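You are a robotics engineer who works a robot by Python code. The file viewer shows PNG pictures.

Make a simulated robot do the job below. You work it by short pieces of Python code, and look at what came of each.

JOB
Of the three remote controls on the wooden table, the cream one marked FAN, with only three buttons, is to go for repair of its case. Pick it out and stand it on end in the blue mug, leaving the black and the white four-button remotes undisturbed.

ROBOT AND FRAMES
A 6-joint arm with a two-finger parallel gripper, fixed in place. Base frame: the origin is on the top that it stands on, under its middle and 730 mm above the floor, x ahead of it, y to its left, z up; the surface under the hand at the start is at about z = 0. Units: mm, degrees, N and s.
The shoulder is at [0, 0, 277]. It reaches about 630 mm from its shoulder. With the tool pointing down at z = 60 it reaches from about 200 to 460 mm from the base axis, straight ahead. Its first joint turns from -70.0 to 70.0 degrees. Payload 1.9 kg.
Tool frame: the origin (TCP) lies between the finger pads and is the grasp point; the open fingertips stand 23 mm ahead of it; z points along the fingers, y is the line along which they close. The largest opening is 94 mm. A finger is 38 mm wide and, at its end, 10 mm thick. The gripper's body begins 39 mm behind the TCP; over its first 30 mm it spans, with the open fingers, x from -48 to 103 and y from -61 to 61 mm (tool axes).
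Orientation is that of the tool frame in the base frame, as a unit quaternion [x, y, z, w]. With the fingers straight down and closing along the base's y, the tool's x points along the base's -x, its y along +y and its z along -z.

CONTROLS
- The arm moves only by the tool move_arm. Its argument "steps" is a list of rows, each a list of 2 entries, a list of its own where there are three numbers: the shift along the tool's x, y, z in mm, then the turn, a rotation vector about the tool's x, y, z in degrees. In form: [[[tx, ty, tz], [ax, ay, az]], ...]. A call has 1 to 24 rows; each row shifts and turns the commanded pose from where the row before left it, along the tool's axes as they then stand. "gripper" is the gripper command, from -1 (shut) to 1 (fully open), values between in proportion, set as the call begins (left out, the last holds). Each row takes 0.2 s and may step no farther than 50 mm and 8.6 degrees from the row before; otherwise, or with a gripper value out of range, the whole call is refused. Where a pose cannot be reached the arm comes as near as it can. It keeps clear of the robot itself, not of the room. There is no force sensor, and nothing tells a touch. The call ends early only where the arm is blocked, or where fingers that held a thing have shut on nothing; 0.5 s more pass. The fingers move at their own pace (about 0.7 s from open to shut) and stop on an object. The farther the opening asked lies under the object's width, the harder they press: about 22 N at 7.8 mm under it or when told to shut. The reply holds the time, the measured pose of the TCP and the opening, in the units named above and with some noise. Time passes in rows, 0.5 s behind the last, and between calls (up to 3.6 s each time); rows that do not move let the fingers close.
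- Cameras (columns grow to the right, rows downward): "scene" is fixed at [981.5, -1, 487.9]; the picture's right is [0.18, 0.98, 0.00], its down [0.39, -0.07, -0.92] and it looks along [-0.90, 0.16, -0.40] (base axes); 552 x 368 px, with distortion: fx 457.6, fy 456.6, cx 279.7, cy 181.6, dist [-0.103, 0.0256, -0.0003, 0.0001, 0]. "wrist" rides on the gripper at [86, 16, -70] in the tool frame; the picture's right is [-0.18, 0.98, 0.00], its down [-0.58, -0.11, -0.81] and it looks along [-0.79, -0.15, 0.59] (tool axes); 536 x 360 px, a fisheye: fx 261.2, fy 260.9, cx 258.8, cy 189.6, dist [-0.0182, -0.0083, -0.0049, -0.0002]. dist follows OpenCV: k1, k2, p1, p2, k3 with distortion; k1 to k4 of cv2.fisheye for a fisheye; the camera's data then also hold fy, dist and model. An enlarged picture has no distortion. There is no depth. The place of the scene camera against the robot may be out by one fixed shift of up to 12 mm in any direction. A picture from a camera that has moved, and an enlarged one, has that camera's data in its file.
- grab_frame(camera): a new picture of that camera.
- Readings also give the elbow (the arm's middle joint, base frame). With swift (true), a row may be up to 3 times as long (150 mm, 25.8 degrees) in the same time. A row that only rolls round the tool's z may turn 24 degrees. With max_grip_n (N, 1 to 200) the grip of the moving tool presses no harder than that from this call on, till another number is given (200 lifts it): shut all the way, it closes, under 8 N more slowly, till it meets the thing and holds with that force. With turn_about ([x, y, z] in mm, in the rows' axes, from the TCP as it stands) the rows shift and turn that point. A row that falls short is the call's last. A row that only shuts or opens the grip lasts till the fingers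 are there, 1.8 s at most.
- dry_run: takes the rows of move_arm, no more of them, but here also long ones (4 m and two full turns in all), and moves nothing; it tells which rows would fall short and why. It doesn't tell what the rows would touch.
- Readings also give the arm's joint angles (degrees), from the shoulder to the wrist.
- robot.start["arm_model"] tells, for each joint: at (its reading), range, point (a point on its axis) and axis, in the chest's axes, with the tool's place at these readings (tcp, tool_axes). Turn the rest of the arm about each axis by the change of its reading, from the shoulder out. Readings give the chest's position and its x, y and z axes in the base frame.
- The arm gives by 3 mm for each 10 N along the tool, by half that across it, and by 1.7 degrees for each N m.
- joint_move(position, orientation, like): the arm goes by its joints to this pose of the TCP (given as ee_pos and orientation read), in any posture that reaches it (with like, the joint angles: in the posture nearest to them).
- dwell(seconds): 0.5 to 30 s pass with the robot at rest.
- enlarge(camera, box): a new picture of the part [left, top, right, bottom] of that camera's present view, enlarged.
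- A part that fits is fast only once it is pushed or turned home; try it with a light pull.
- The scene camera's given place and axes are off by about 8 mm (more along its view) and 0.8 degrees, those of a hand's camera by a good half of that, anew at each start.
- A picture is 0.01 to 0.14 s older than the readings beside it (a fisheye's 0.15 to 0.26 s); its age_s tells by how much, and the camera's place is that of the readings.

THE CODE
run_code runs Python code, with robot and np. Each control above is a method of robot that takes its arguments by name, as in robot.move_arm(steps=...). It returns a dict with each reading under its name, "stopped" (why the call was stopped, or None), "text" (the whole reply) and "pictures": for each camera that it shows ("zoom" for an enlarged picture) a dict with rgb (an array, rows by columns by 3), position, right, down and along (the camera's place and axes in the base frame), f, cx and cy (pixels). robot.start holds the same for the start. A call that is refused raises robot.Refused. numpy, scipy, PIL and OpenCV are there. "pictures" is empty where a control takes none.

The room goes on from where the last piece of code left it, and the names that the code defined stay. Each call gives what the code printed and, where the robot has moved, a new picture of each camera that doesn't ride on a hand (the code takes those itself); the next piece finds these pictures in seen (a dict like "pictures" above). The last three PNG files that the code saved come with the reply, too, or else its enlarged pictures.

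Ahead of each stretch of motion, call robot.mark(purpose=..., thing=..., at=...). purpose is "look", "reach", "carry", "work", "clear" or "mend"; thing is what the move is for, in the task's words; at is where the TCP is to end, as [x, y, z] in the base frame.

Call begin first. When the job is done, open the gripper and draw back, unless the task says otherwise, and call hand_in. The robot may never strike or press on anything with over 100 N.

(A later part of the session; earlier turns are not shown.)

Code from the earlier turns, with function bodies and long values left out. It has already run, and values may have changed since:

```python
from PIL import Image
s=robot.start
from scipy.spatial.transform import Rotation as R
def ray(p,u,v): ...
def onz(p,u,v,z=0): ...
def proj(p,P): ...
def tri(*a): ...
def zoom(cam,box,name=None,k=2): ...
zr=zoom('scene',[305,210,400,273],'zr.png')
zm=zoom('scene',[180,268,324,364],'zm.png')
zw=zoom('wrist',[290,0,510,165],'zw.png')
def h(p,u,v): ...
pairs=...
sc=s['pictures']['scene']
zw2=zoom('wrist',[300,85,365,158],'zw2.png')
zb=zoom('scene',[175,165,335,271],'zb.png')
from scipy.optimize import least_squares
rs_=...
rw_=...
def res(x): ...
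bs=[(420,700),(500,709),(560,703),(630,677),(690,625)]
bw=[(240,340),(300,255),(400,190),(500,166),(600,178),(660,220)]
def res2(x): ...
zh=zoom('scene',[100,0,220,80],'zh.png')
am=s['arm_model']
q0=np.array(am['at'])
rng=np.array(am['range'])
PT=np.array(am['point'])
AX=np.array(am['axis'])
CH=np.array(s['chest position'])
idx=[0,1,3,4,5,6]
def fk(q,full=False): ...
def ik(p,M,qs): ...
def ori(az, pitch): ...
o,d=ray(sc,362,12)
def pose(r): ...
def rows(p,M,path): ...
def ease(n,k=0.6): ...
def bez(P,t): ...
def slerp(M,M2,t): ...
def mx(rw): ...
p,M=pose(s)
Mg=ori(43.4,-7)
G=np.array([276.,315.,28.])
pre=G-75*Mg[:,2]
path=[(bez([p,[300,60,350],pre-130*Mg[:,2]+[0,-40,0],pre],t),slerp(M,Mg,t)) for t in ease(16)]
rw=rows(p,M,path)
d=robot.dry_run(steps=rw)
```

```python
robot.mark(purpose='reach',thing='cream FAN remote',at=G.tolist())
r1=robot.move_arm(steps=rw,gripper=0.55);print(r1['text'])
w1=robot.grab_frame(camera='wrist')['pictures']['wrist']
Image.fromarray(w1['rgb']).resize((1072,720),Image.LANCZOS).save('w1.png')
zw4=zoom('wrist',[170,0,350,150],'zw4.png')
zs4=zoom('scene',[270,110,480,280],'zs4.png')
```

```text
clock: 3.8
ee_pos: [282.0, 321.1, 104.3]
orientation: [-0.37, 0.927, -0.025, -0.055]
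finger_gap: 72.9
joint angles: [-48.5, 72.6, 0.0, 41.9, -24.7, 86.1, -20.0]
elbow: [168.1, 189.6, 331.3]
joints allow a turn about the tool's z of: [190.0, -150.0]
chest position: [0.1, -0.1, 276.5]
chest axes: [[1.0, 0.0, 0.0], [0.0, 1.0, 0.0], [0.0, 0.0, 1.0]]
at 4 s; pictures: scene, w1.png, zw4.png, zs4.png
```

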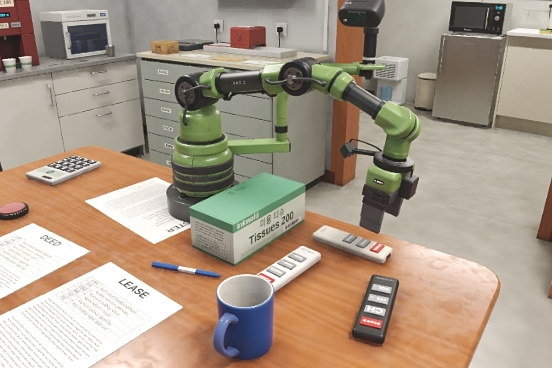

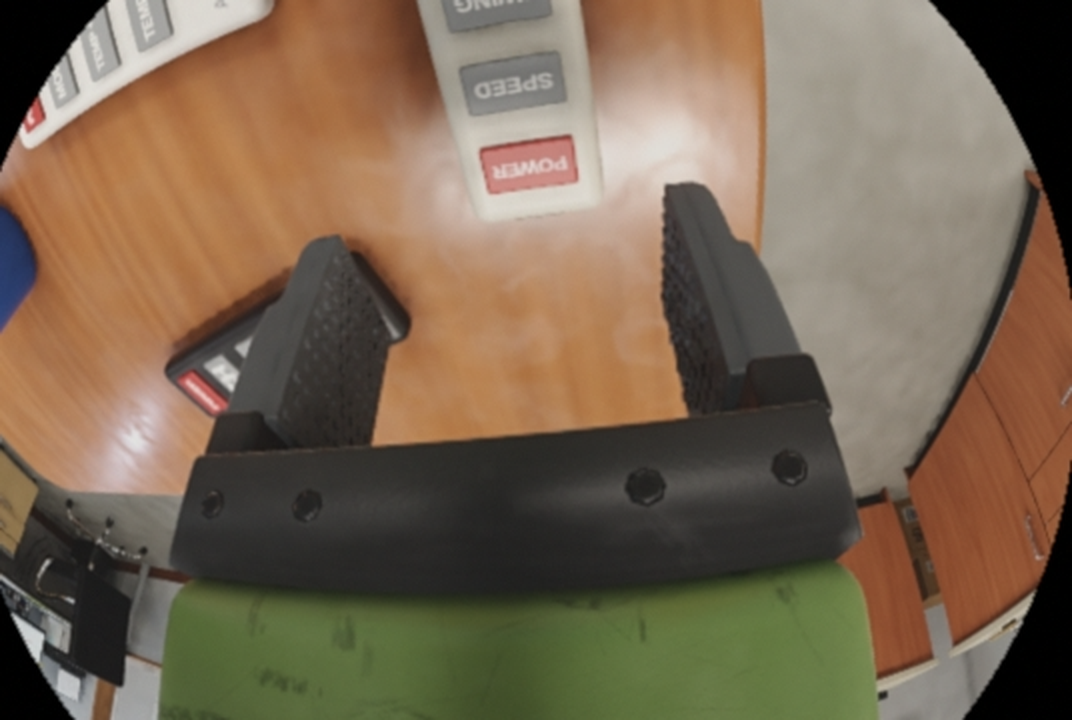

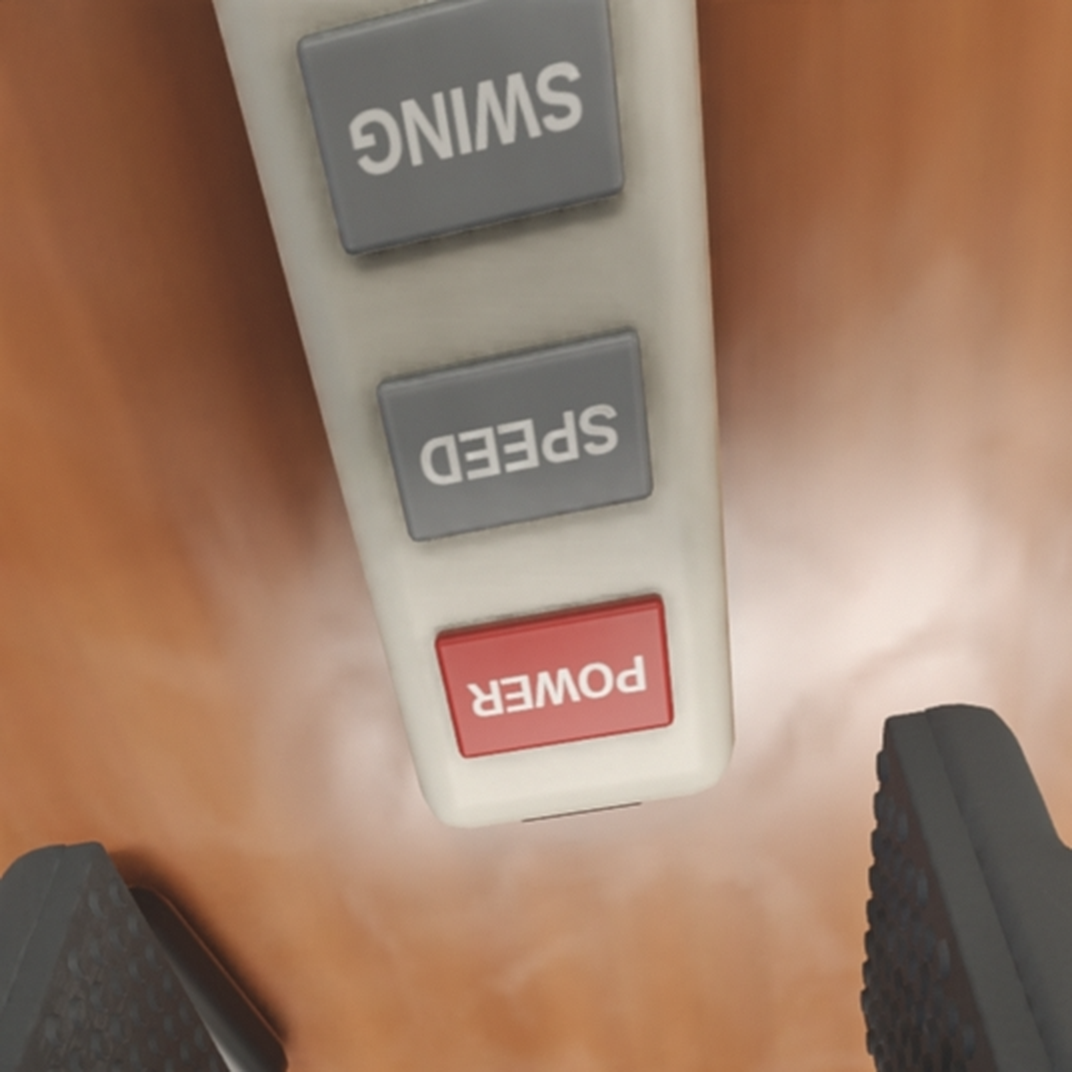

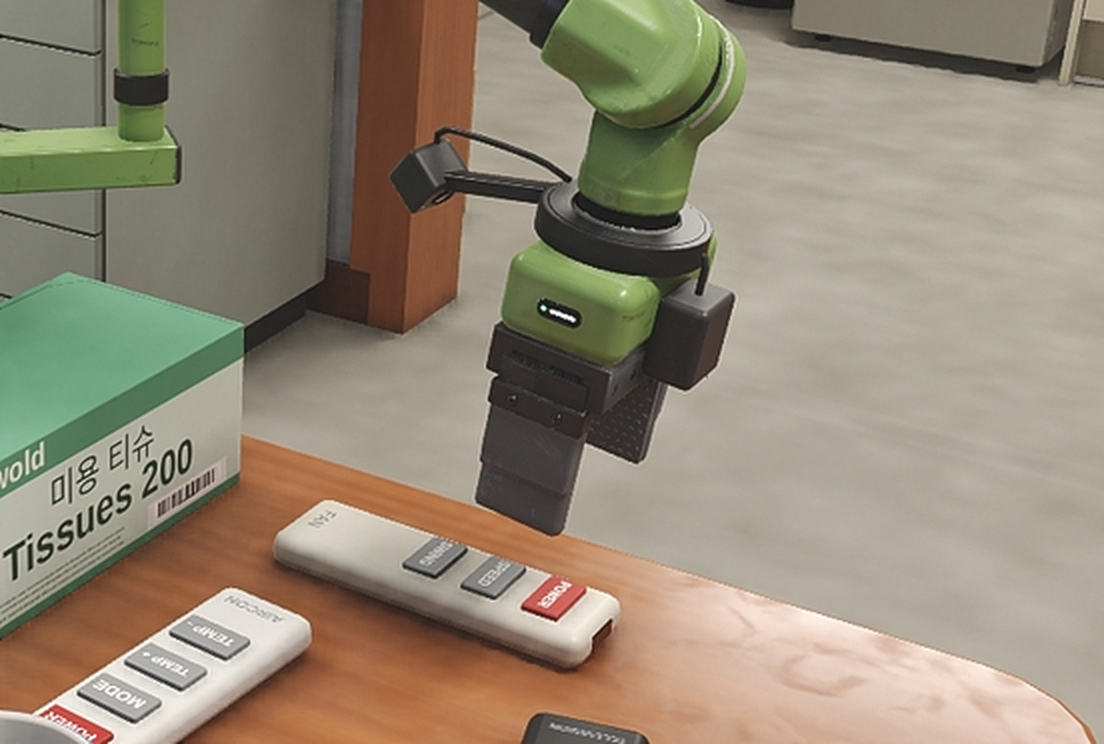

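```python
c4={'sw2':(622,190),'sw3':(348,252),'sw4':(299,43),'p1':(662,599),'p2':(673,722),'p3':(462,757),'p4':(437,639)}
for k,a in c4.items():
    print(k,tri(h(zw4,*a),h(zw,*pairs[k][1])),tri(h(zw4,*a),h(zr,*pairs[k][0])))
p1,M1=pose(r1)
print('finger tips pred',proj(zw4,[p1+M1@[19,-36.5,23],p1+M1@[19,36.5,23],p1+M1@[19,-36.5,0],p1+M1@[19,36.5,0]])*2)
print('scene pred',proj(zs4,[p1+M1@[19,-46.5,23],p1+M1@[-19,-46.5,23],p1+M1@[-19,36.5,23]])*2)
def intool(pic,a,p,M,ax,val):
    o,d=ray(*h(pic,*a));o=M.T@(o-p);d=M.T@d;return o+d*(val-o[ax])/d[ax]
for a in [(100,843),(886,718),(68,846),(922,712),(975,1060)]: print(a,intool(zw4,a,p1,M1,0,19))
for zz in (12,15):
    L=[onz(*h(zw4,*a),zz) for a in [(213,0),(420,790)]];Rr=[onz(*h(zw4,*a),zz) for a in [(696,0),(734,740)]]
    print(L,Rr,[np.degrees(np.arctan2(*(b-a)[[1,0]])) for a,b in (L,Rr)],[ (M1.T@(a-p1))[1] for a in L+Rr])
print('end',onz(*h(zw4,582,811),15))
```

```text
sw2 (array([230.7, 293.2,  21.7]), [1.1, 1.1]) (array([228.9, 291.9,  24.8]), [1.3, 1.3])
sw3 (array([251.3, 271.3,  17.5]), [0.6, 0.6]) (array([248.9, 270.3,  24.3]), [1.4, 1.4])
sw4 (array([238.5, 259.8,  18.9]), [0.3, 0.3]) (array([236.8, 258.6,  24.3]), [2.0, 2.0])
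p1 (array([260.6, 321.7,  22.3]), [1.0, 1.0]) (array([258.8, 320.6,  24.4]), [0.5, 0.5])
p2 (array([273. , 333.6,  20.9]), [0.8, 0.8]) (array([270.9, 332.2,  24.3]), [0.2, 0.2])
p3 (array([295.4, 312. ,  17.8]), [0.7, 0.7]) (array([291.5, 310.2,  24. ]), [0.4, 0.4])
p4 (array([282.2, 300.2,  19.7]), [1.1, 1.1]) (array([279.1, 298.8,  24.2]), [0.8, 0.8])
finger tips pred [[ 146.9  882.5]
 [ 921.9  757.1]
 [  95.3 1057.1]
 [ 981.9  934.3]]
scene pred [[490.  511.9]
 [572.1 548.5]
 [652.2 472.6]]
(100, 843) [ 19.  -43.3  30.8]
(886, 718) [19.  34.6 29.7]
(68, 846) [ 19.  -47.   31.3]
(922, 712) [19.  37.8 29.7]
(975, 1060) [ 19.   33.3 -12.4]
[array([241.1, 250.3,  12. ]), array([305.7, 310.3,  12. ])] [array([214.2, 291.9,  12. ]), array([272.3, 345.8,  12. ])] [np.float64(42.873331178490226), np.float64(42.873966362197905)] [np.float64(-22.616953279196327), np.float64(-23.638042316692445), np.float64(26.0191581730047), np.float64(25.101908907249168)]
[array([240.6, 250.8,  15. ]), array([304.1, 309.7,  15. ])] [array([214.3, 291.6,  15. ]), array([271.3, 344.6,  15. ])] [np.float64(42.873331178490226), np.float64(42.873966362197905)] [np.float64(-21.975911273914004), np.float64(-22.9790339353838), np.float64(25.80443282135682), np.float64(24.903322838869705)]
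end [293.2 332.4  15. ]
at 4 s; pictures: none, as the robot has not moved
```

```python
zf=zoom('wrist',[110,80,420,240],'zf.png')
zs5=zoom('scene',[335,175,425,235],'zs5.png')
zmw=zoom('wrist',[0,0,150,180],'zmw.png')
```

```text
at 4 s; pictures: zf.png, zs5.png, zmw.png
```

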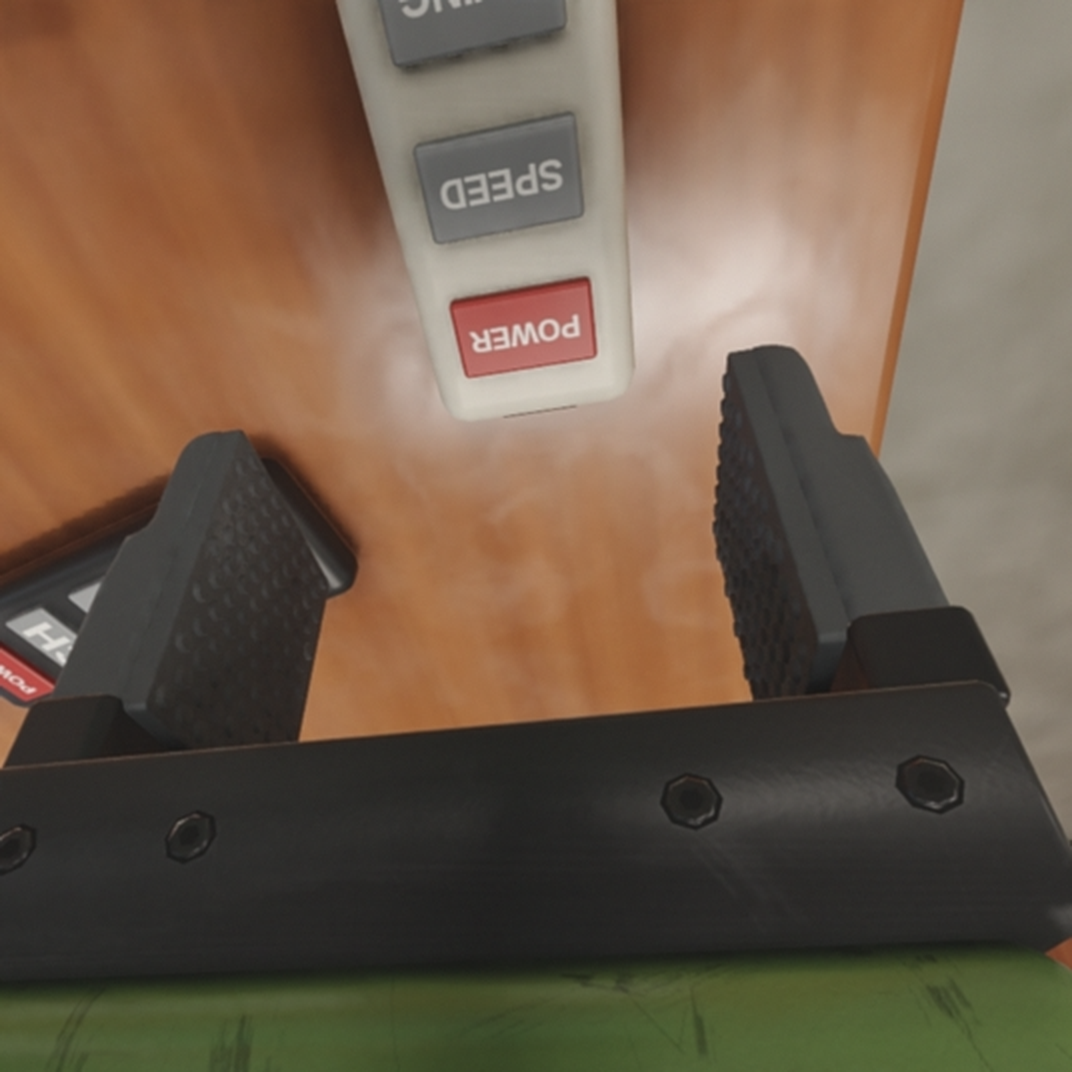

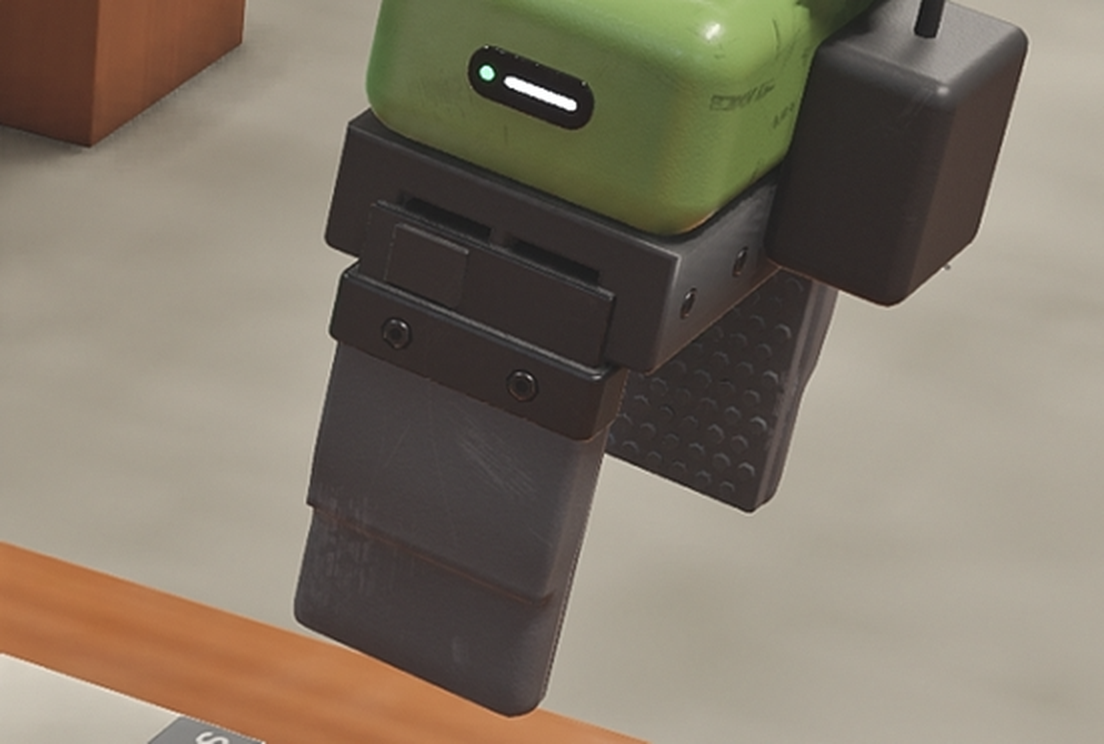

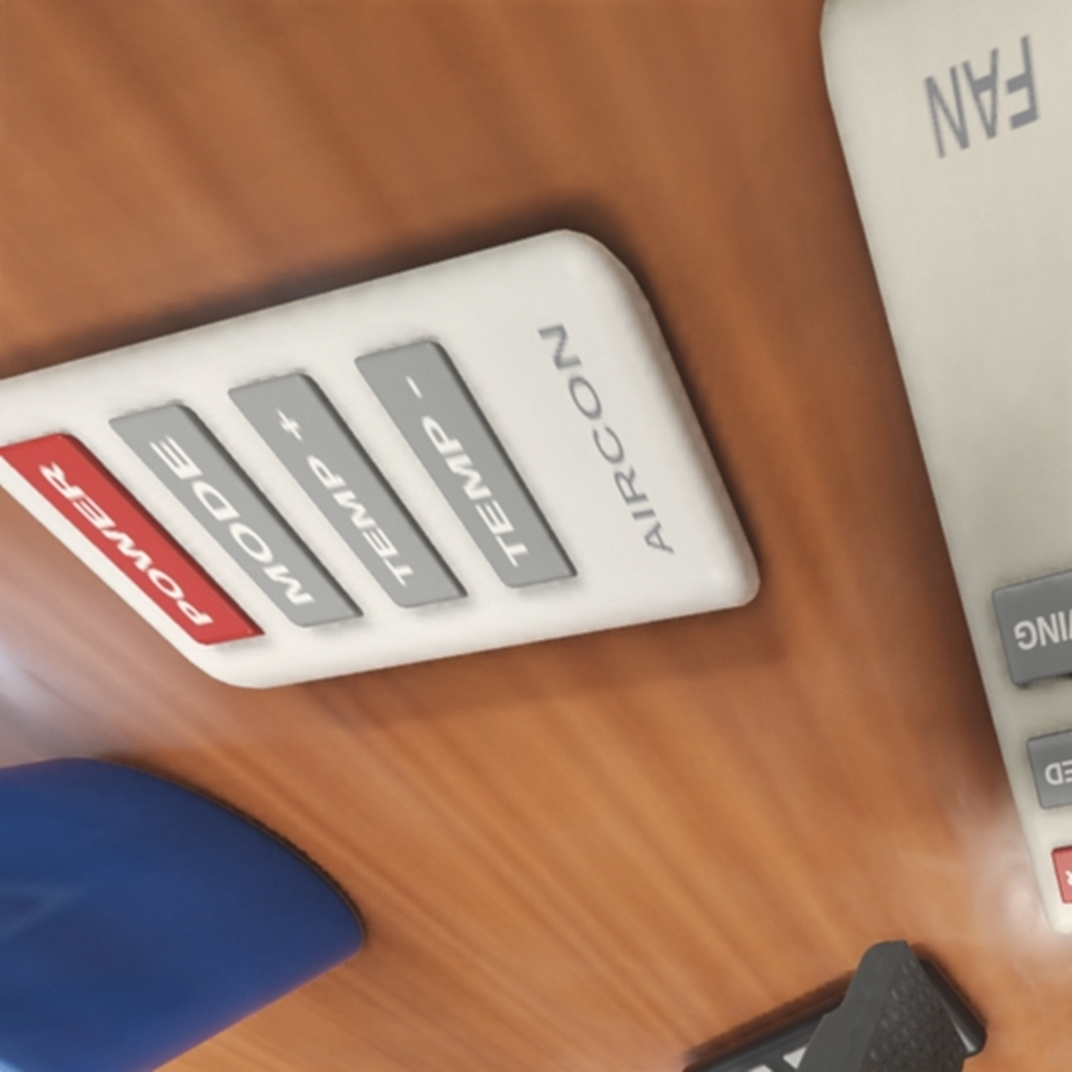

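```python
p0,M0=pose(s)
def corr(pic,x,M=None):
    q=dict(pic)
    if M is None: dp=x[0:3];Rc=R.from_rotvec(np.radians(x[3:6])).as_matrix()
    else: dp=M@x[6:9];Rc=R.from_rotvec(M@np.radians(x[9:12])).as_matrix()
    q['position']=np.array(pic['position'])+dp
    for k in ('right','down','along'): q[k]=Rc@pic[k]
    return q
W={}
for k,(a,b) in pairs.items():
    W[k]=[(zr,None,a),(zw,M0,b)]+([(zw4,M1,c4[k])] if k in c4 else [])
W['FAN A'].append((zmw,M1,(984,98)))
for i,(a,b,c) in enumerate(zip([(818,604),(909,646),(872,674),(780,627),(747,650),(839,694),(799,722),(707,674)],[(301,660),(320,693),(293,722),(272,688),(252,704),(273,736),(249,760),(228,729)],[(432,342),(572,576),(508,587),(356,358),(303,375),(463,597),(402,607),(229,390)])):
    W['w%d'%i]=[(zb,None,a),(zw,M0,b),(zmw,M1,c)]
W['pen']=[(zm,None,(332,64)),(zw,M0,(74,756))]
W['b1']=[(zb,None,(403,417)),(zw,M0,(140,739))]
W['b2']=[(zb,None,(897,138)),(zw,M0,(768,30))]
keys=list(W)
def e(pic,M,a,P,x):
    o,d=ray(*h(corr(pic,x,M),*a));v=P-o;n=np.linalg.norm(v)
    return np.cross(v,d)/(0.25+n*0.0008)
def BA(x):
    xs,y1,y2,zs_,xf,ef,zf_=x[12:19];out=[x[0:3]/8,x[3:6]/.6,x[6:9]/3.5,x[9:12]/.4,[(xf-18.5)/.7,(ef-.5)/.5,(zf_-22.5)/.7]]
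    for yy,a,b in zip((-y2,-y1,y1,y2),[(13,849),(190,836),(692,800),(930,785)],[(272,263),(380,262),(639,259),(744,258)]):
        out+= [e(zf,M1,a,p1+M1@[xs,yy,zs_],x),e(zh,None,b,p0+M0@[-xs,yy,zs_],x)]
    out+=[e(zs5,None,(689,302),p1+M1@[-xs,-y2,zs_],x),e(zs5,None,(741,261),p1+M1@[-xs,-y1,zs_],x)]
    out+=[e(zf,M1,(242,430),p1+M1@[xf,-36.45-ef,zf_],x),e(zf,M1,(728,353),p1+M1@[xf,36.45+ef,zf_],x),e(zs5,None,(752,512),p1+M1@[-xf,36.45+ef,zf_],x),
          e(zh,None,(283,682),p0+M0@[-xf,-47-ef,zf_],x),e(zh,None,(826,665),p0+M0@[-xf,47+ef,zf_],x)]
    PP=x[19:].reshape(-1,3)
    for k,P in zip(keys,PP):
        for pic,M,a in W[k]: out.append(e(pic,M,a,P,x))
    out+=[e(zb,None,(413,705),PP[-2]*[1,1,0],x),e(zb,None,(890,392),PP[-1]*[1,1,0],x)]
    return np.concatenate(out)
x0=np.r_[np.zeros(12),23,22.4,41,-49,18.5,.5,22.5,np.concatenate([tri(*[h(pic,*a) for pic,M,a in W[k]])[0] for k in keys])]
rb=least_squares(BA,x0,loss='soft_l1');X=rb.x
np.set_printoptions(precision=2)
print(X[:19],np.sqrt(np.mean(rb.fun**2)),np.abs(rb.fun).max())
for k,P in zip(keys,X[19:].reshape(-1,3)):print(k,P)
zmc=corr(zm,X);zw2c=corr(zw2,X,M0);zw4c=corr(zw4,X,M1);zrc=corr(zr,X);zwc=corr(zw,X,M0)
for A_,B_,z_ in ((rs_,rw_,95),(bs,bw,4)):
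    r=least_squares(lambda x:[np.linalg.norm(onz(*h(p,*a),x[2])[:2]-x[:2])-x[3] for p,L in ((zmc,A_),(zw2c,B_)) for a in L],[460,50,z_,38]);print(r.x,r.fun)
L=[onz(*h(zw4c,*a),12) for a in [(213,0),(420,790)]];Rr=[onz(*h(zw4c,*a),12) for a in [(696,0),(734,740)]]
print(L,Rr,[np.degrees(np.arctan2(*(b-a)[[1,0]])) for a,b in (L,Rr)],[ (M1.T@(a-p1))[1] for a in L+Rr])
print('end',onz(*h(zw4c,582,811),14),[onz(*h(zwc,*a),11) for a in [(574,325),(443,455),(530,690),(640,605)]])
```

```text
[  6.05   5.67  -8.48   0.45   0.23   0.17  -3.18   3.04  -3.51   0.15
   0.21  -0.52  26.48  21.63  39.27 -47.87  18.97   0.65  22.63] 0.5156100604012211 3.5781676050783995
sw1 [217.86 286.63  20.9 ]
sw2 [230.2  298.01  20.83]
sw3 [251.17 275.61  19.5 ]
sw4 [238.7  263.88  19.96]
p1 [260.65 327.5   20.64]
p2 [272.96 339.24  20.33]
p3 [294.75 316.68  19.99]
p4 [282.07 305.06  20.38]
FAN A [189.56 239.13  19.12]
w0 [266.63 160.8   20.6 ]
w1 [290.4  180.23  19.77]
w2 [301.51 167.43  20.13]
w3 [277.36 147.6   20.49]
w4 [285.85 137.41  19.74]
w5 [309.7  157.3   19.53]
w6 [320.63 144.4   19.82]
w7 [296.61 124.62  20.49]
pen [301.44  23.15   4.14]
b1 [267.98  48.93  88.93]
b2 [112.49 215.86  90.21]
[471.72  50.04  96.05  38.16] [ 1.06  1.09  0.31 -0.07  0.08 -0.57 -0.54  0.09  0.07 -0.18 -0.12  0.63
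 -0.63 -0.91 -0.95 -0.22  0.29  0.6   0.56 -0.6   0.07 -0.06 -0.35  0.35]
[471.79  50.24   2.82  37.2 ] [ 1.43 -0.05 -0.33 -0.54 -0.4  -0.47 -0.43 -0.25  0.05  0.61  0.37]
[array([241.99, 254.01,  12.  ]), array([307.04, 315.63,  12.  ])] [array([214.26, 296.11,  12.  ]), array([272.78, 351.42,  12.  ])] [np.float64(43.44976990332813), np.float64(43.38875428217335)] [np.float64(-20.55383018517504), np.float64(-20.690428853131042), np.float64(29.06033705757182), np.float64(28.851848450490802)]
end [294.58 338.4   14.  ] [array([163.95, 247.8 ,  11.  ]), array([194.79, 209.37,  11.  ]), array([313.76, 322.02,  11.  ]), array([278.7 , 358.81,  11.  ])]
at 4 s; pictures: none, as the robot has not moved
```

```python
for i in range(3):
    g=robot.grab_frame(camera='wrist');print({k:v for k,v in g.items() if k in('ee_pos','orientation','clock','finger_gap')})
print(pre,g.keys())
```

```text
{}
{}
{}
[282.64 321.28 102.44] dict_keys(['stopped', 'text', 'taken', 'pictures'])
at 4 s; pictures: none, as the robot has not moved
```

```python
c0=M0.T@(s['pictures']['wrist']['position']-p0);print(c0)
print(g['pictures']['wrist']['position']-M1@c0, r1['pictures']['wrist']['position']-M1@c0 if 'wrist' in r1['pictures'] else None)
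print(fk(r1['joint angles'])[0], np.degrees(R.from_matrix(Mg.T@M1).as_rotvec()))
```

```text
[ 86.06  16.24 -70.24]
[284.4  320.02 102.5 ] None
[282.39 320.49 102.76] [ 0.34 -0.08 -0.1 ]
at 4 s; pictures: none, as the robot has not moved
```

```python
G=np.array([279.0,323.5,27.3])
robot.mark(purpose='reach',thing='cream FAN remote',at=G.tolist())
path=[(bez([pre,G-45*Mg[:,2],G],t),Mg) for t in ease(6,.8)]
r2=robot.move_arm(steps=rows(pre,Mg,path));print(r2['text'],fk(r2['joint angles'])[0])
zf2=zoom('wrist',[110,60,420,240],'zf2.png')
zs6=zoom('scene',[305,190,425,270],'zs6.png')
```

```text
clock: 5.5
ee_pos: [279.5, 322.8, 28.6]
orientation: [-0.37, 0.927, -0.025, -0.055]
finger_gap: 72.9
joint angles: [-49.0, 85.6, 0.0, 33.8, -22.3, 79.8, -17.2]
elbow: [168.2, 193.6, 275.7]
joints allow a turn about the tool's z of: [190.0, -150.0]
chest position: [0.1, -0.1, 276.5]
chest axes: [[1.0, 0.0, 0.0], [0.0, 1.0, 0.0], [0.0, 0.0, 1.0]] [279.43 322.94  28.05]
at 5 s; pictures: scene, zf2.png, zs6.png
```

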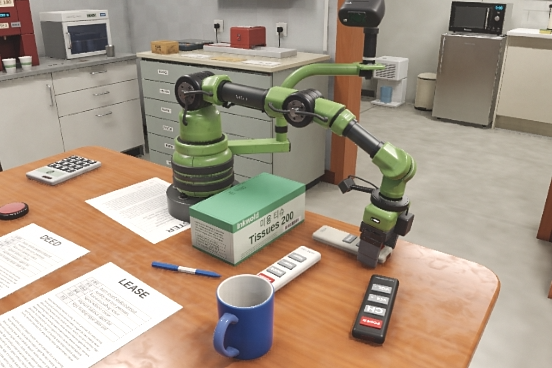

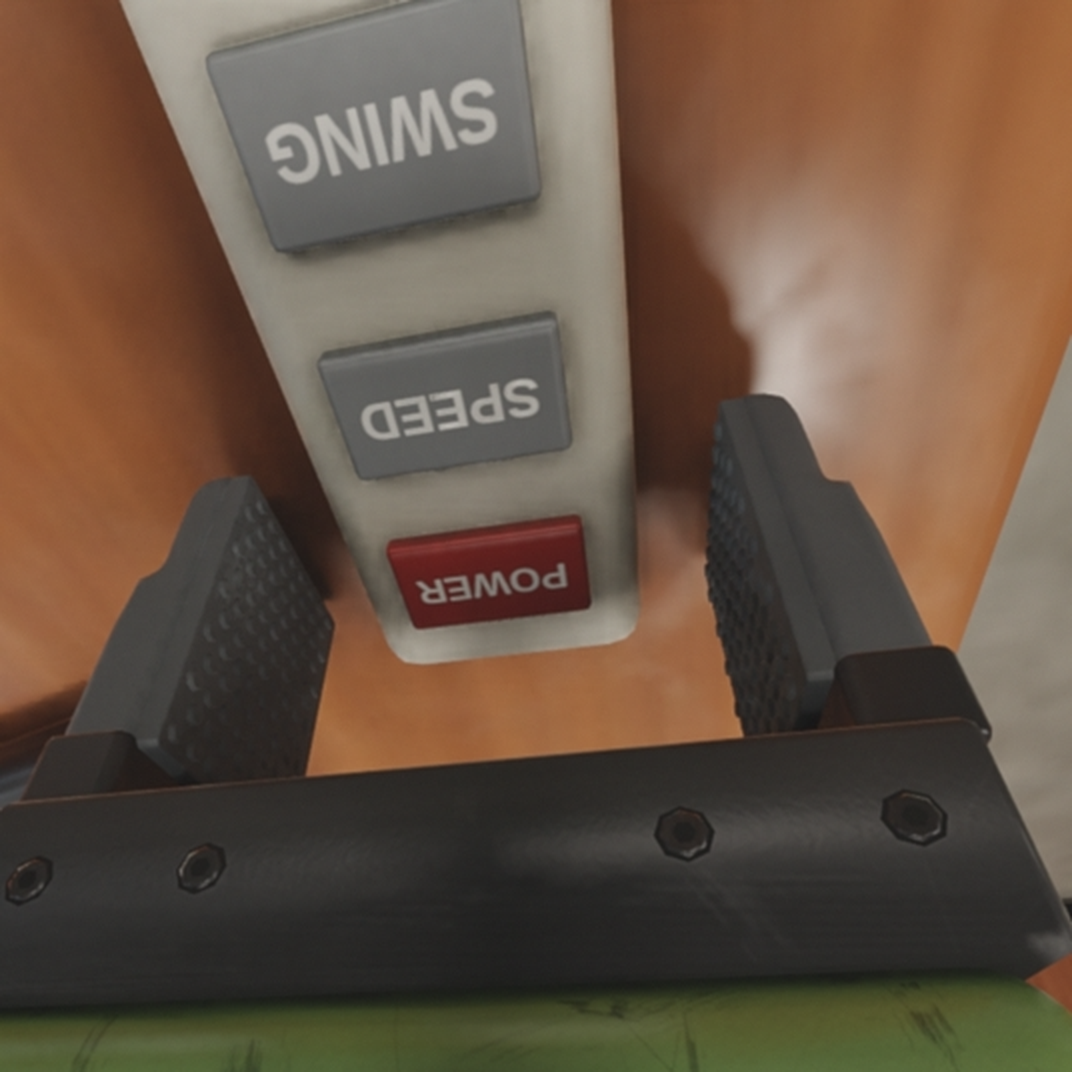

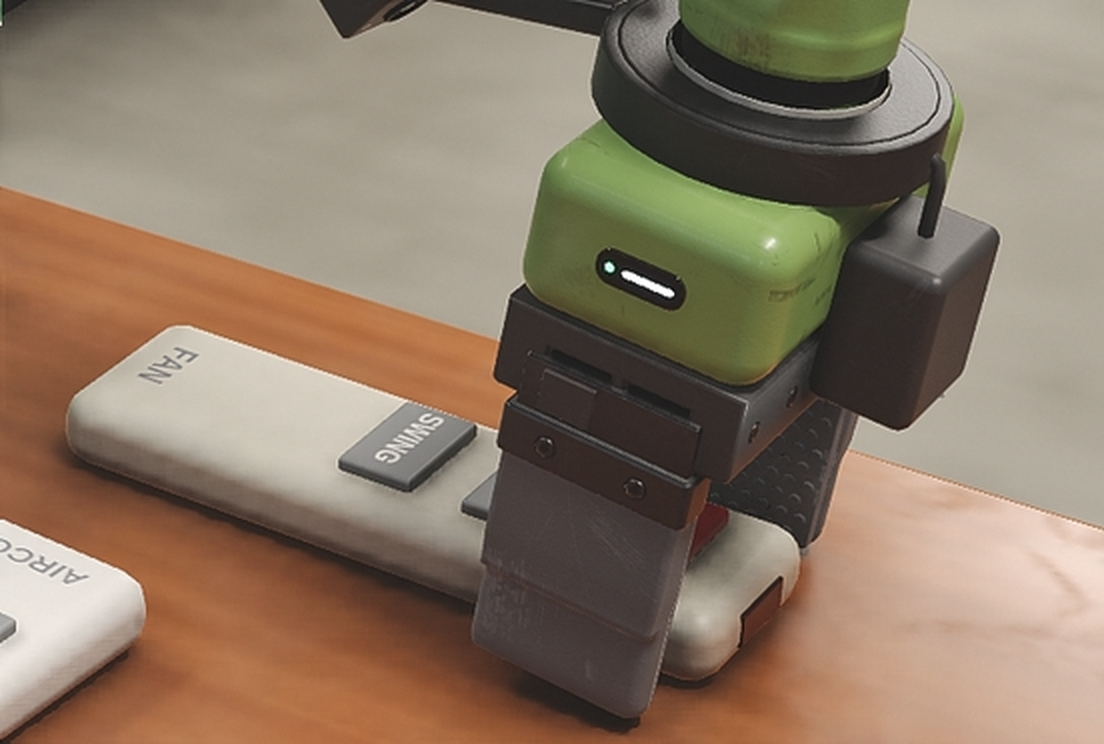

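```python
r3=robot.move_arm(steps=[[[0,0,0],[0,0,0]]],gripper=-1,max_grip_n=22);print(r3['text'],fk(r3['joint angles'])[0])
zf3=zoom('wrist',[110,60,420,240],'zf3.png')
zs7=zoom('scene',[305,190,425,270],'zs7.png')
pg=(np.array(r2['ee_pos'])+np.array(r3['ee_pos'])+G)/3
a_=np.array([np.cos(np.radians(43.4)),np.sin(np.radians(43.4)),0]);b_=np.cross([0,0,1],a_)
Rrem=Mg.T@np.stack([a_,b_,[0,0,1]],1); crem=Mg.T@(np.array([237.5,284,9])-pg); crem[1]=0
print(crem)
MUG=np.array([471.7,50.1])
AZ=15
Mp=ori(AZ,73)
bot=crem+Rrem@[-80,0,0]
pa=np.r_[MUG,96+32]-Mp@bot; print('above',pa)
qg,_=ik(G,Mg,r3['joint angles']); ql,_=ik(G+[-5,-5,130],ori(43.4,0),qg); qa,e_=ik(pa,Mp,[0,36,0,108,-10,-50,25]); qb,_=ik(pa+[-15,30,45],ori(AZ+3,62),qa)
print(qg,ql,qb,qa,e_)
cor=np.array([[i*80,j*24,k*9] for i in(-1,1) for j in(-1,1) for k in(-1,1)])@Rrem.T+crem
path=[]
for t in ease(20,.7):
    q=bez([qg,ql,qb,qa],t);p,M=fk(q);path.append((p,M));print(q,p,p+M@bot)
rw=rows(G,Mg,path);print(mx(rw))
print(robot.dry_run(steps=rw+rows(pa,Mp,[(pa-[0,0,120],Mp)]))['text'])
```

```text
clock: 6.4
ee_pos: [279.3, 323.0, 28.6]
orientation: [-0.37, 0.927, -0.025, -0.055]
finger_gap: 49.3
joint angles: [-49.0, 85.6, 0.0, 33.8, -22.2, 79.8, -17.2]
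elbow: [168.2, 193.6, 275.7]
joints allow a turn about the tool's z of: [190.0, -150.0]
chest position: [0.1, -0.1, 276.5]
chest axes: [[1.0, 0.0, 0.0], [0.0, 1.0, 0.0], [0.0, 0.0, 1.0]] [279.23 323.11  28.06]
[54.45  0.   26.  ]
above [476.48  51.38 266.46]
[-48.97  86.02   0.    33.05 -22.16  80.34 -17.63] [-49.31  57.04   0.    60.49 -20.51  73.59 -14.6 ] [ -6.37  28.9    0.    97.49 -49.1  -14.92  50.37] [ -1.78  38.88   0.   103.94  -9.93 -43.33  24.43] 2.7307183614375486e-13
[-48.94  84.28   0.    34.71 -22.1   79.83 -17.38] [280.46 324.32  35.27] [180.82 230.23  14.93]
[-48.71  81.72   0.    37.2  -22.13  78.75 -16.74] [284.25 324.33  46.76] [184.51 230.88  24.1 ]
[-48.12  78.45   0.    40.44 -22.36  76.78 -15.52] [291.75 322.33  61.13] [191.66 230.31  34.49]
[-47.01  74.6    0.    44.39 -22.87  73.66 -13.51] [304.06 317.14  77.78] [203.47 227.67  45.06]
[-45.26  70.31   0.    48.95 -23.72  69.16 -10.6 ] [321.61 307.75  96.23] [220.72 222.2   55.04]
[-42.81  65.72   0.    54.01 -24.87  63.18  -6.77] [343.89 293.52 116.14] [243.57 213.37  64.11]
[-39.67  61.     0.    59.44 -26.25  55.73  -2.13] [369.34 274.37 137.21] [271.27 201.03  72.41]
[-35.93  56.33   0.    65.09 -27.71  46.97   3.13] [395.59 250.97 159.02] [302.12 185.57  80.4 ]
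[-31.72  51.89   0.    70.79 -29.07  37.15   8.71] [420.02 224.69 180.87] [333.66 167.97  88.56]
[-27.22  47.84   0.    76.36 -30.12  26.63  14.26] [440.4  197.37 201.82] [363.24 149.7   97.09]
[-22.66  44.31   0.    81.66 -30.66  15.81  19.42] [455.47 170.9  220.83] [388.71 132.29 105.74]
[-18.26  41.43   0.    86.52 -30.52   5.13  23.85] [465.17 146.74 237.08] [409.03 116.89 113.98]
[-14.2   39.24   0.    90.83 -29.58  -5.02  27.26] [470.41 125.65 250.12] [424.42 103.99 121.24]
[-10.65  37.79   0.    94.5  -27.82 -14.27  29.48] [472.66 107.79 259.85] [435.95  93.33 127.04]
[ -7.72  37.01   0.    97.51 -25.3  -22.37  30.46] [473.38  92.84 266.42] [444.96  84.26 131.09]
[ -5.45  36.83   0.    99.85 -22.18 -29.16  30.31] [473.67  80.41 270.07] [452.52  76.07 133.22]
[ -3.81  37.11   0.   101.57 -18.72 -34.58  29.26] [474.14  70.13 271.21] [459.08  68.34 133.5 ]
[ -2.74  37.67   0.   102.76 -15.27 -38.67  27.64] [474.89  61.85 270.41] [464.62  61.1  132.25]
[ -2.11  38.32   0.   103.52 -12.21 -41.54  25.89] [475.75  55.57 268.49] [468.89  54.79 130.12]
[ -1.78  38.88   0.   103.94  -9.93 -43.33  24.43] [476.48  51.38 266.46] [471.7  50.1 128. ]
(np.float64(42.016421227717686), np.float64(7.706509379877024))
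every row is in reach
at 6 s; pictures: scene, zf3.png, zs7.png
```

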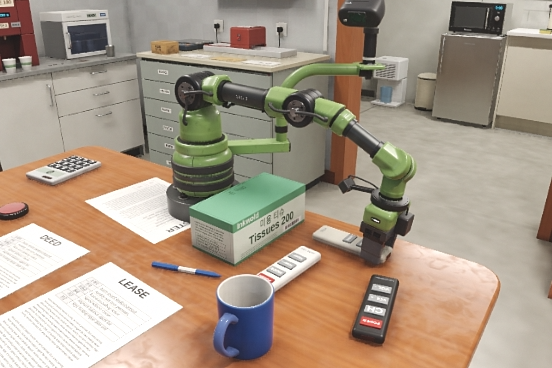

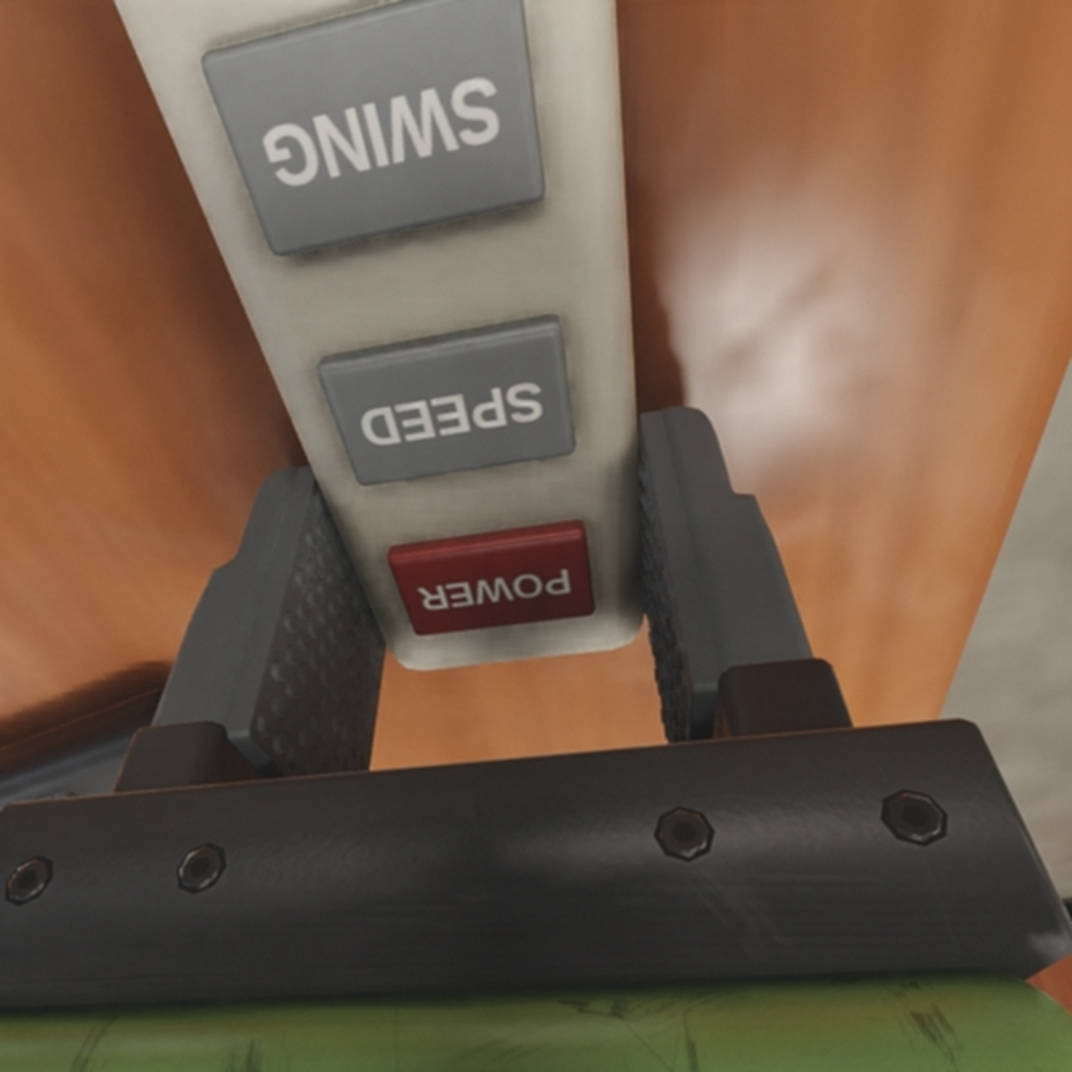

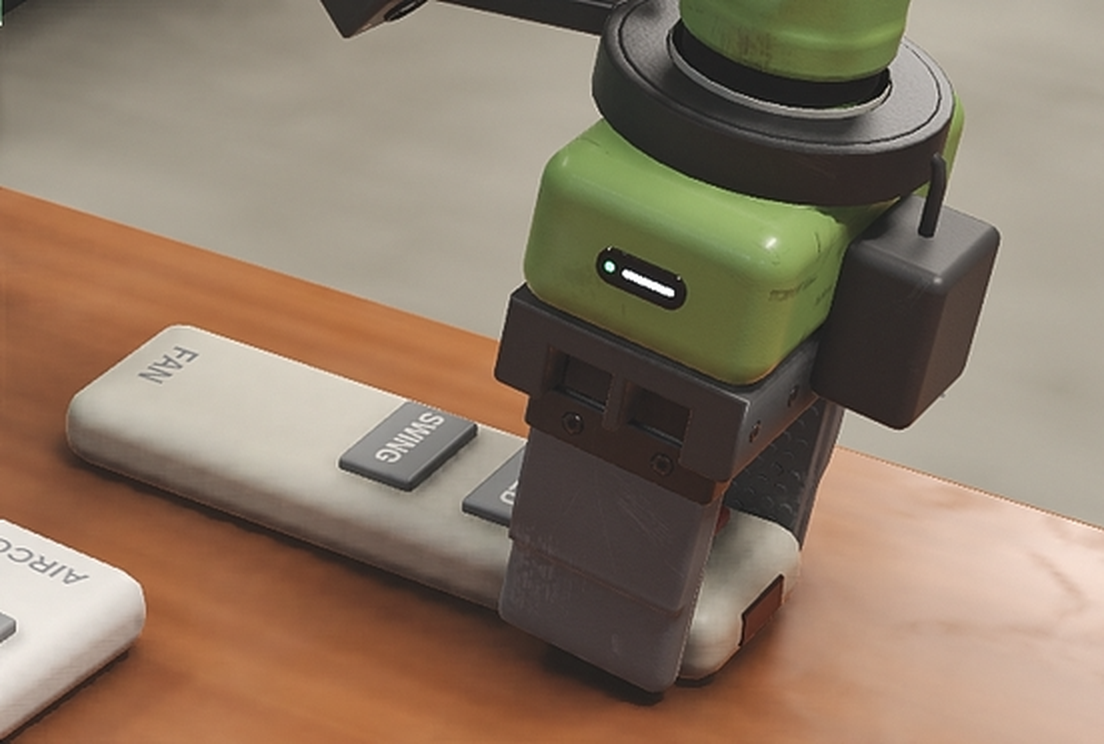

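```python
robot.mark(purpose='carry',thing='cream FAN remote to the blue mug',at=(pa-[0,0,120]).tolist())
L1=G+[0,0,60]
r4=robot.move_arm(steps=rows(G,Mg,[(G+(L1-G)*t,Mg) for t in ease(4,.8)]));print(r4['text'])
zf4=zoom('wrist',[110,60,420,240],'zf4.png')
zs8=zoom('scene',[295,160,445,260],'zs8.png')
```

```text
clock: 7.8
ee_pos: [278.8, 323.1, 87.2]
orientation: [-0.368, 0.928, -0.025, -0.054]
finger_gap: 49.3
joint angles: [-49.1, 74.3, 0.0, 42.4, -23.5, 83.1, -18.3]
elbow: [168.3, 193.6, 325.1]
joints allow a turn about the tool's z of: [190.0, -150.0]
chest position: [0.1, -0.1, 276.5]
chest axes: [[1.0, 0.0, 0.0], [0.0, 1.0, 0.0], [0.0, 0.0, 1.0]]
at 8 s; pictures: scene, zf4.png, zs8.png
```

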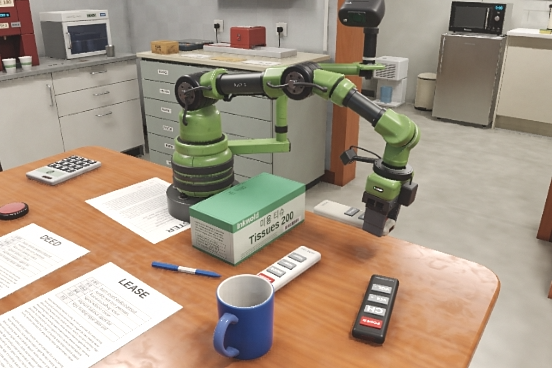

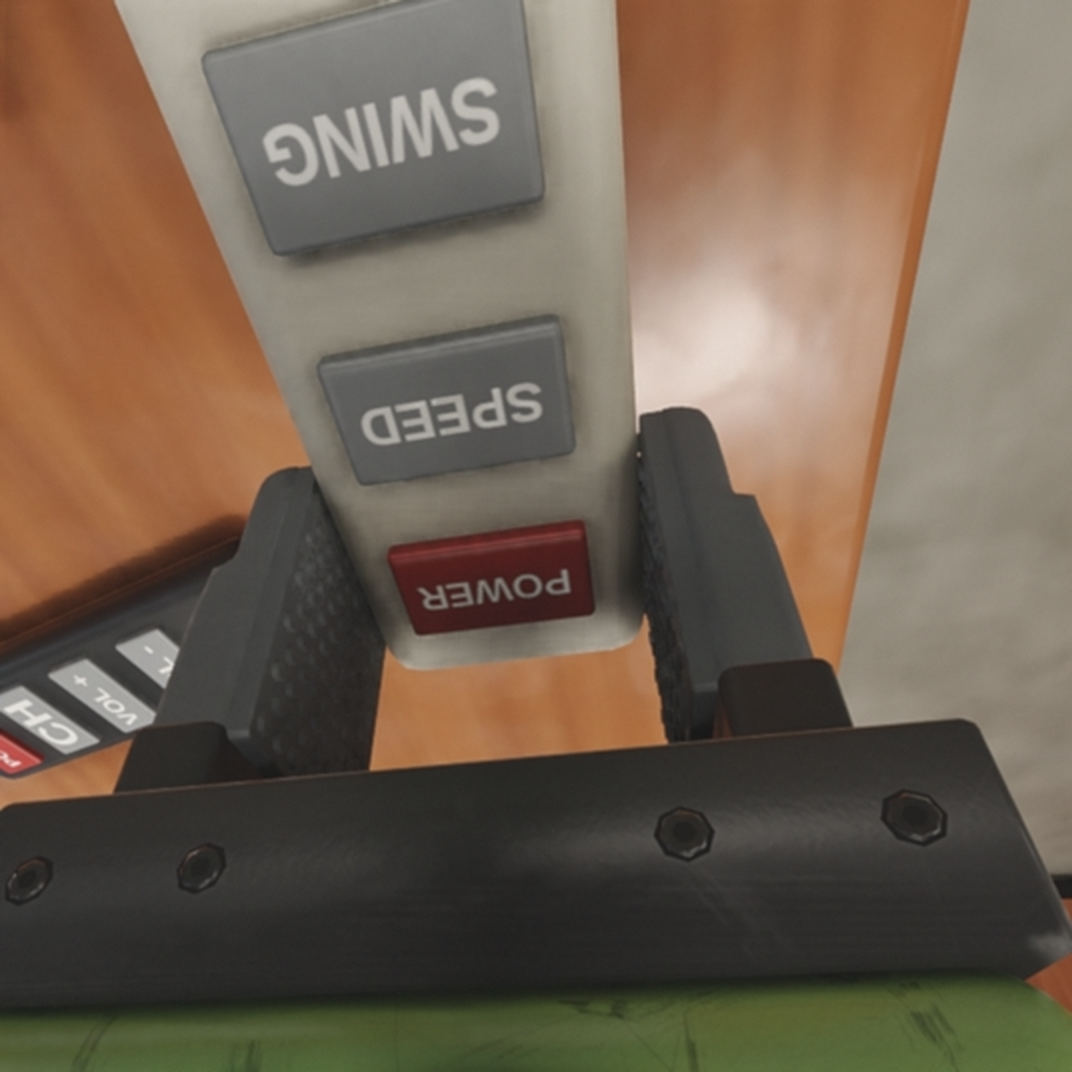

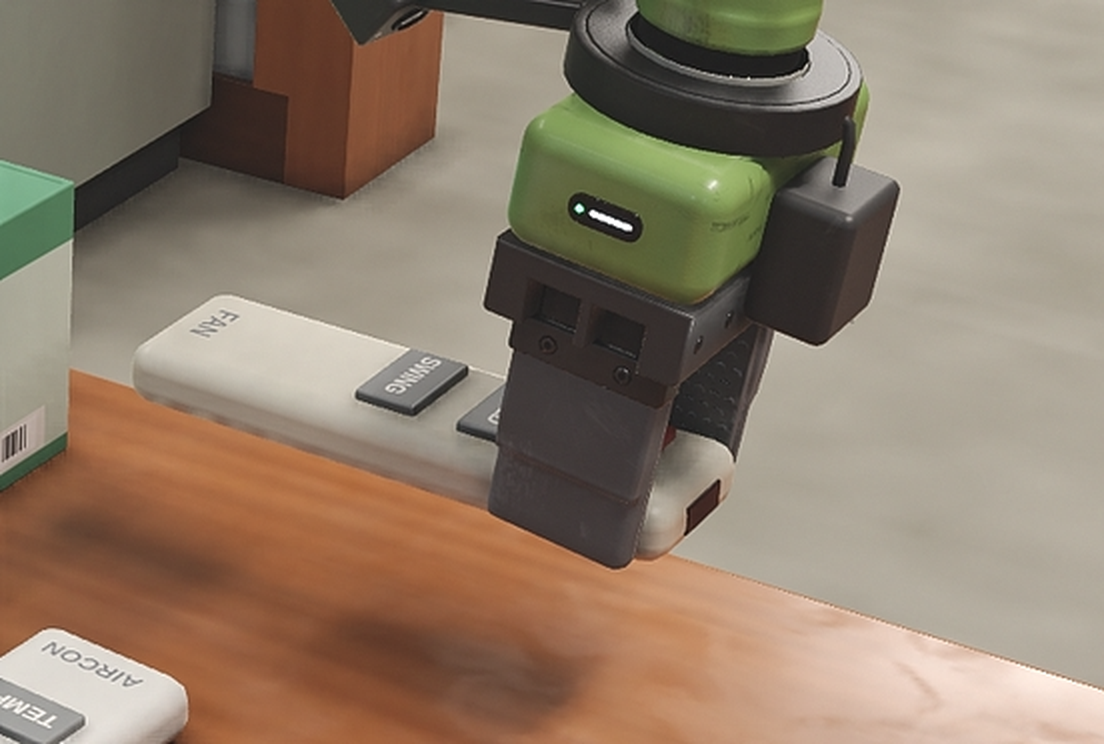

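```python
u=np.array([np.cos(np.radians(AZ)),np.sin(np.radians(AZ)),0])
pa=np.r_[MUG,96+26]-Mp@bot
qg,_=ik(L1,Mg,r4['joint angles']); ql,_=ik(L1+[10,-20,110],ori(41,5),qg); qa,e_=ik(pa,Mp,[0,36,0,108,-10,-50,25]); qb,_=ik(pa+[-15,10,50],ori(AZ-2,65),qa)
path=[]
for t in ease(19,.7):
    q=bez([qg,ql,qb,qa],t);p,M=fk(q);path.append((p,M));print(q,p+M@bot)
rw=rows(L1,Mg,path);print(mx(rw))
d=robot.dry_run(steps=rw+rows(pa,Mp,[(pa-[0,0,116],Mp)]))['text'];print(d)
if d.strip()=='every row is in reach' and mx(rw)[0]<50 and mx(rw)[1]<8.6:
    r5=robot.move_arm(steps=rw);print(r5['text'],r5['stopped'],pa)
    zs9=zoom('scene',[130,130,400,368],'zs9.png')
    zw5=zoom('wrist',[120,0,400,150],'zw5.png')
```

```text
[-48.77  73.19   0.    42.9  -23.32  83.06 -18.56] [181.4  229.25  73.38]
[-48.27  70.78   0.    45.3  -23.03  81.27 -17.82] [185.92 228.53  80.18]
[-47.32  67.72   0.    48.48 -22.7   78.35 -16.58] [194.04 226.36  87.31]
[-45.77  64.18   0.    52.37 -22.35  74.04 -14.72] [206.84 222.06  93.7 ]
[-43.51  60.3    0.    56.87 -21.99  68.16 -12.19] [224.95 215.1   98.69]
[-40.53  56.26   0.    61.87 -21.64  60.66  -8.98] [248.35 205.1  102.16]
[-36.86  52.24   0.    67.21 -21.25  51.65  -5.18] [276.2  191.96 104.57]
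[-32.64  48.42   0.    72.71 -20.82  41.38  -0.94] [306.89 175.96 106.73]
[-28.05  44.95   0.    78.18 -20.29  30.21   3.54] [338.25 157.78 109.44]
[-23.33  41.99   0.    83.42 -19.64  18.61   8.01] [367.99 138.54 113.19]
[-18.71  39.63   0.    88.24 -18.81   7.07  12.23] [394.25 119.55 117.86]
[-14.44  37.95   0.    92.5  -17.81  -3.93  15.98] [415.97 102.04 122.86]
[-10.71  36.96   0.    96.08 -16.62 -13.97  19.08] [432.98  86.91 127.29]
[ -7.64  36.61   0.    98.94 -15.28 -22.73  21.44] [445.76  74.62 130.31]
[ -5.29  36.82   0.   101.07 -13.84 -30.01  23.03] [455.13  65.23 131.38]
[ -3.64  37.44   0.   102.53 -12.38 -35.74  23.92] [461.88  58.51 130.47]
[ -2.61  38.28   0.   103.45 -11.01 -39.98  24.27] [466.62  54.09 128.01]
[ -2.04  39.15   0.   103.95  -9.85 -42.89  24.26] [469.8   51.45 124.83]
[ -1.78  39.84   0.   104.18  -9.01 -44.65  24.11] [471.7  50.1 122. ]
(np.float64(39.97178716165827), np.float64(8.080928929346642))
every row is in reach
clock: 12.2
ee_pos: [475.9, 50.8, 261.4]
orientation: [-0.106, 0.798, 0.077, 0.588]
finger_gap: 49.3
joint angles: [-1.7, 39.7, 0.0, 104.1, -9.3, -44.3, 24.1]
elbow: [184.9, 6.0, 459.7]
joints allow a turn about the tool's z of: [140.0, -190.0]
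chest position: [0.1, -0.1, 276.5]
chest axes: [[1.0, 0.0, 0.0], [0.0, 1.0, 0.0], [0.0, 0.0, 1.0]] None [476.48  51.38 260.46]
at 12 s; pictures: scene, zs9.png, zw5.png
```

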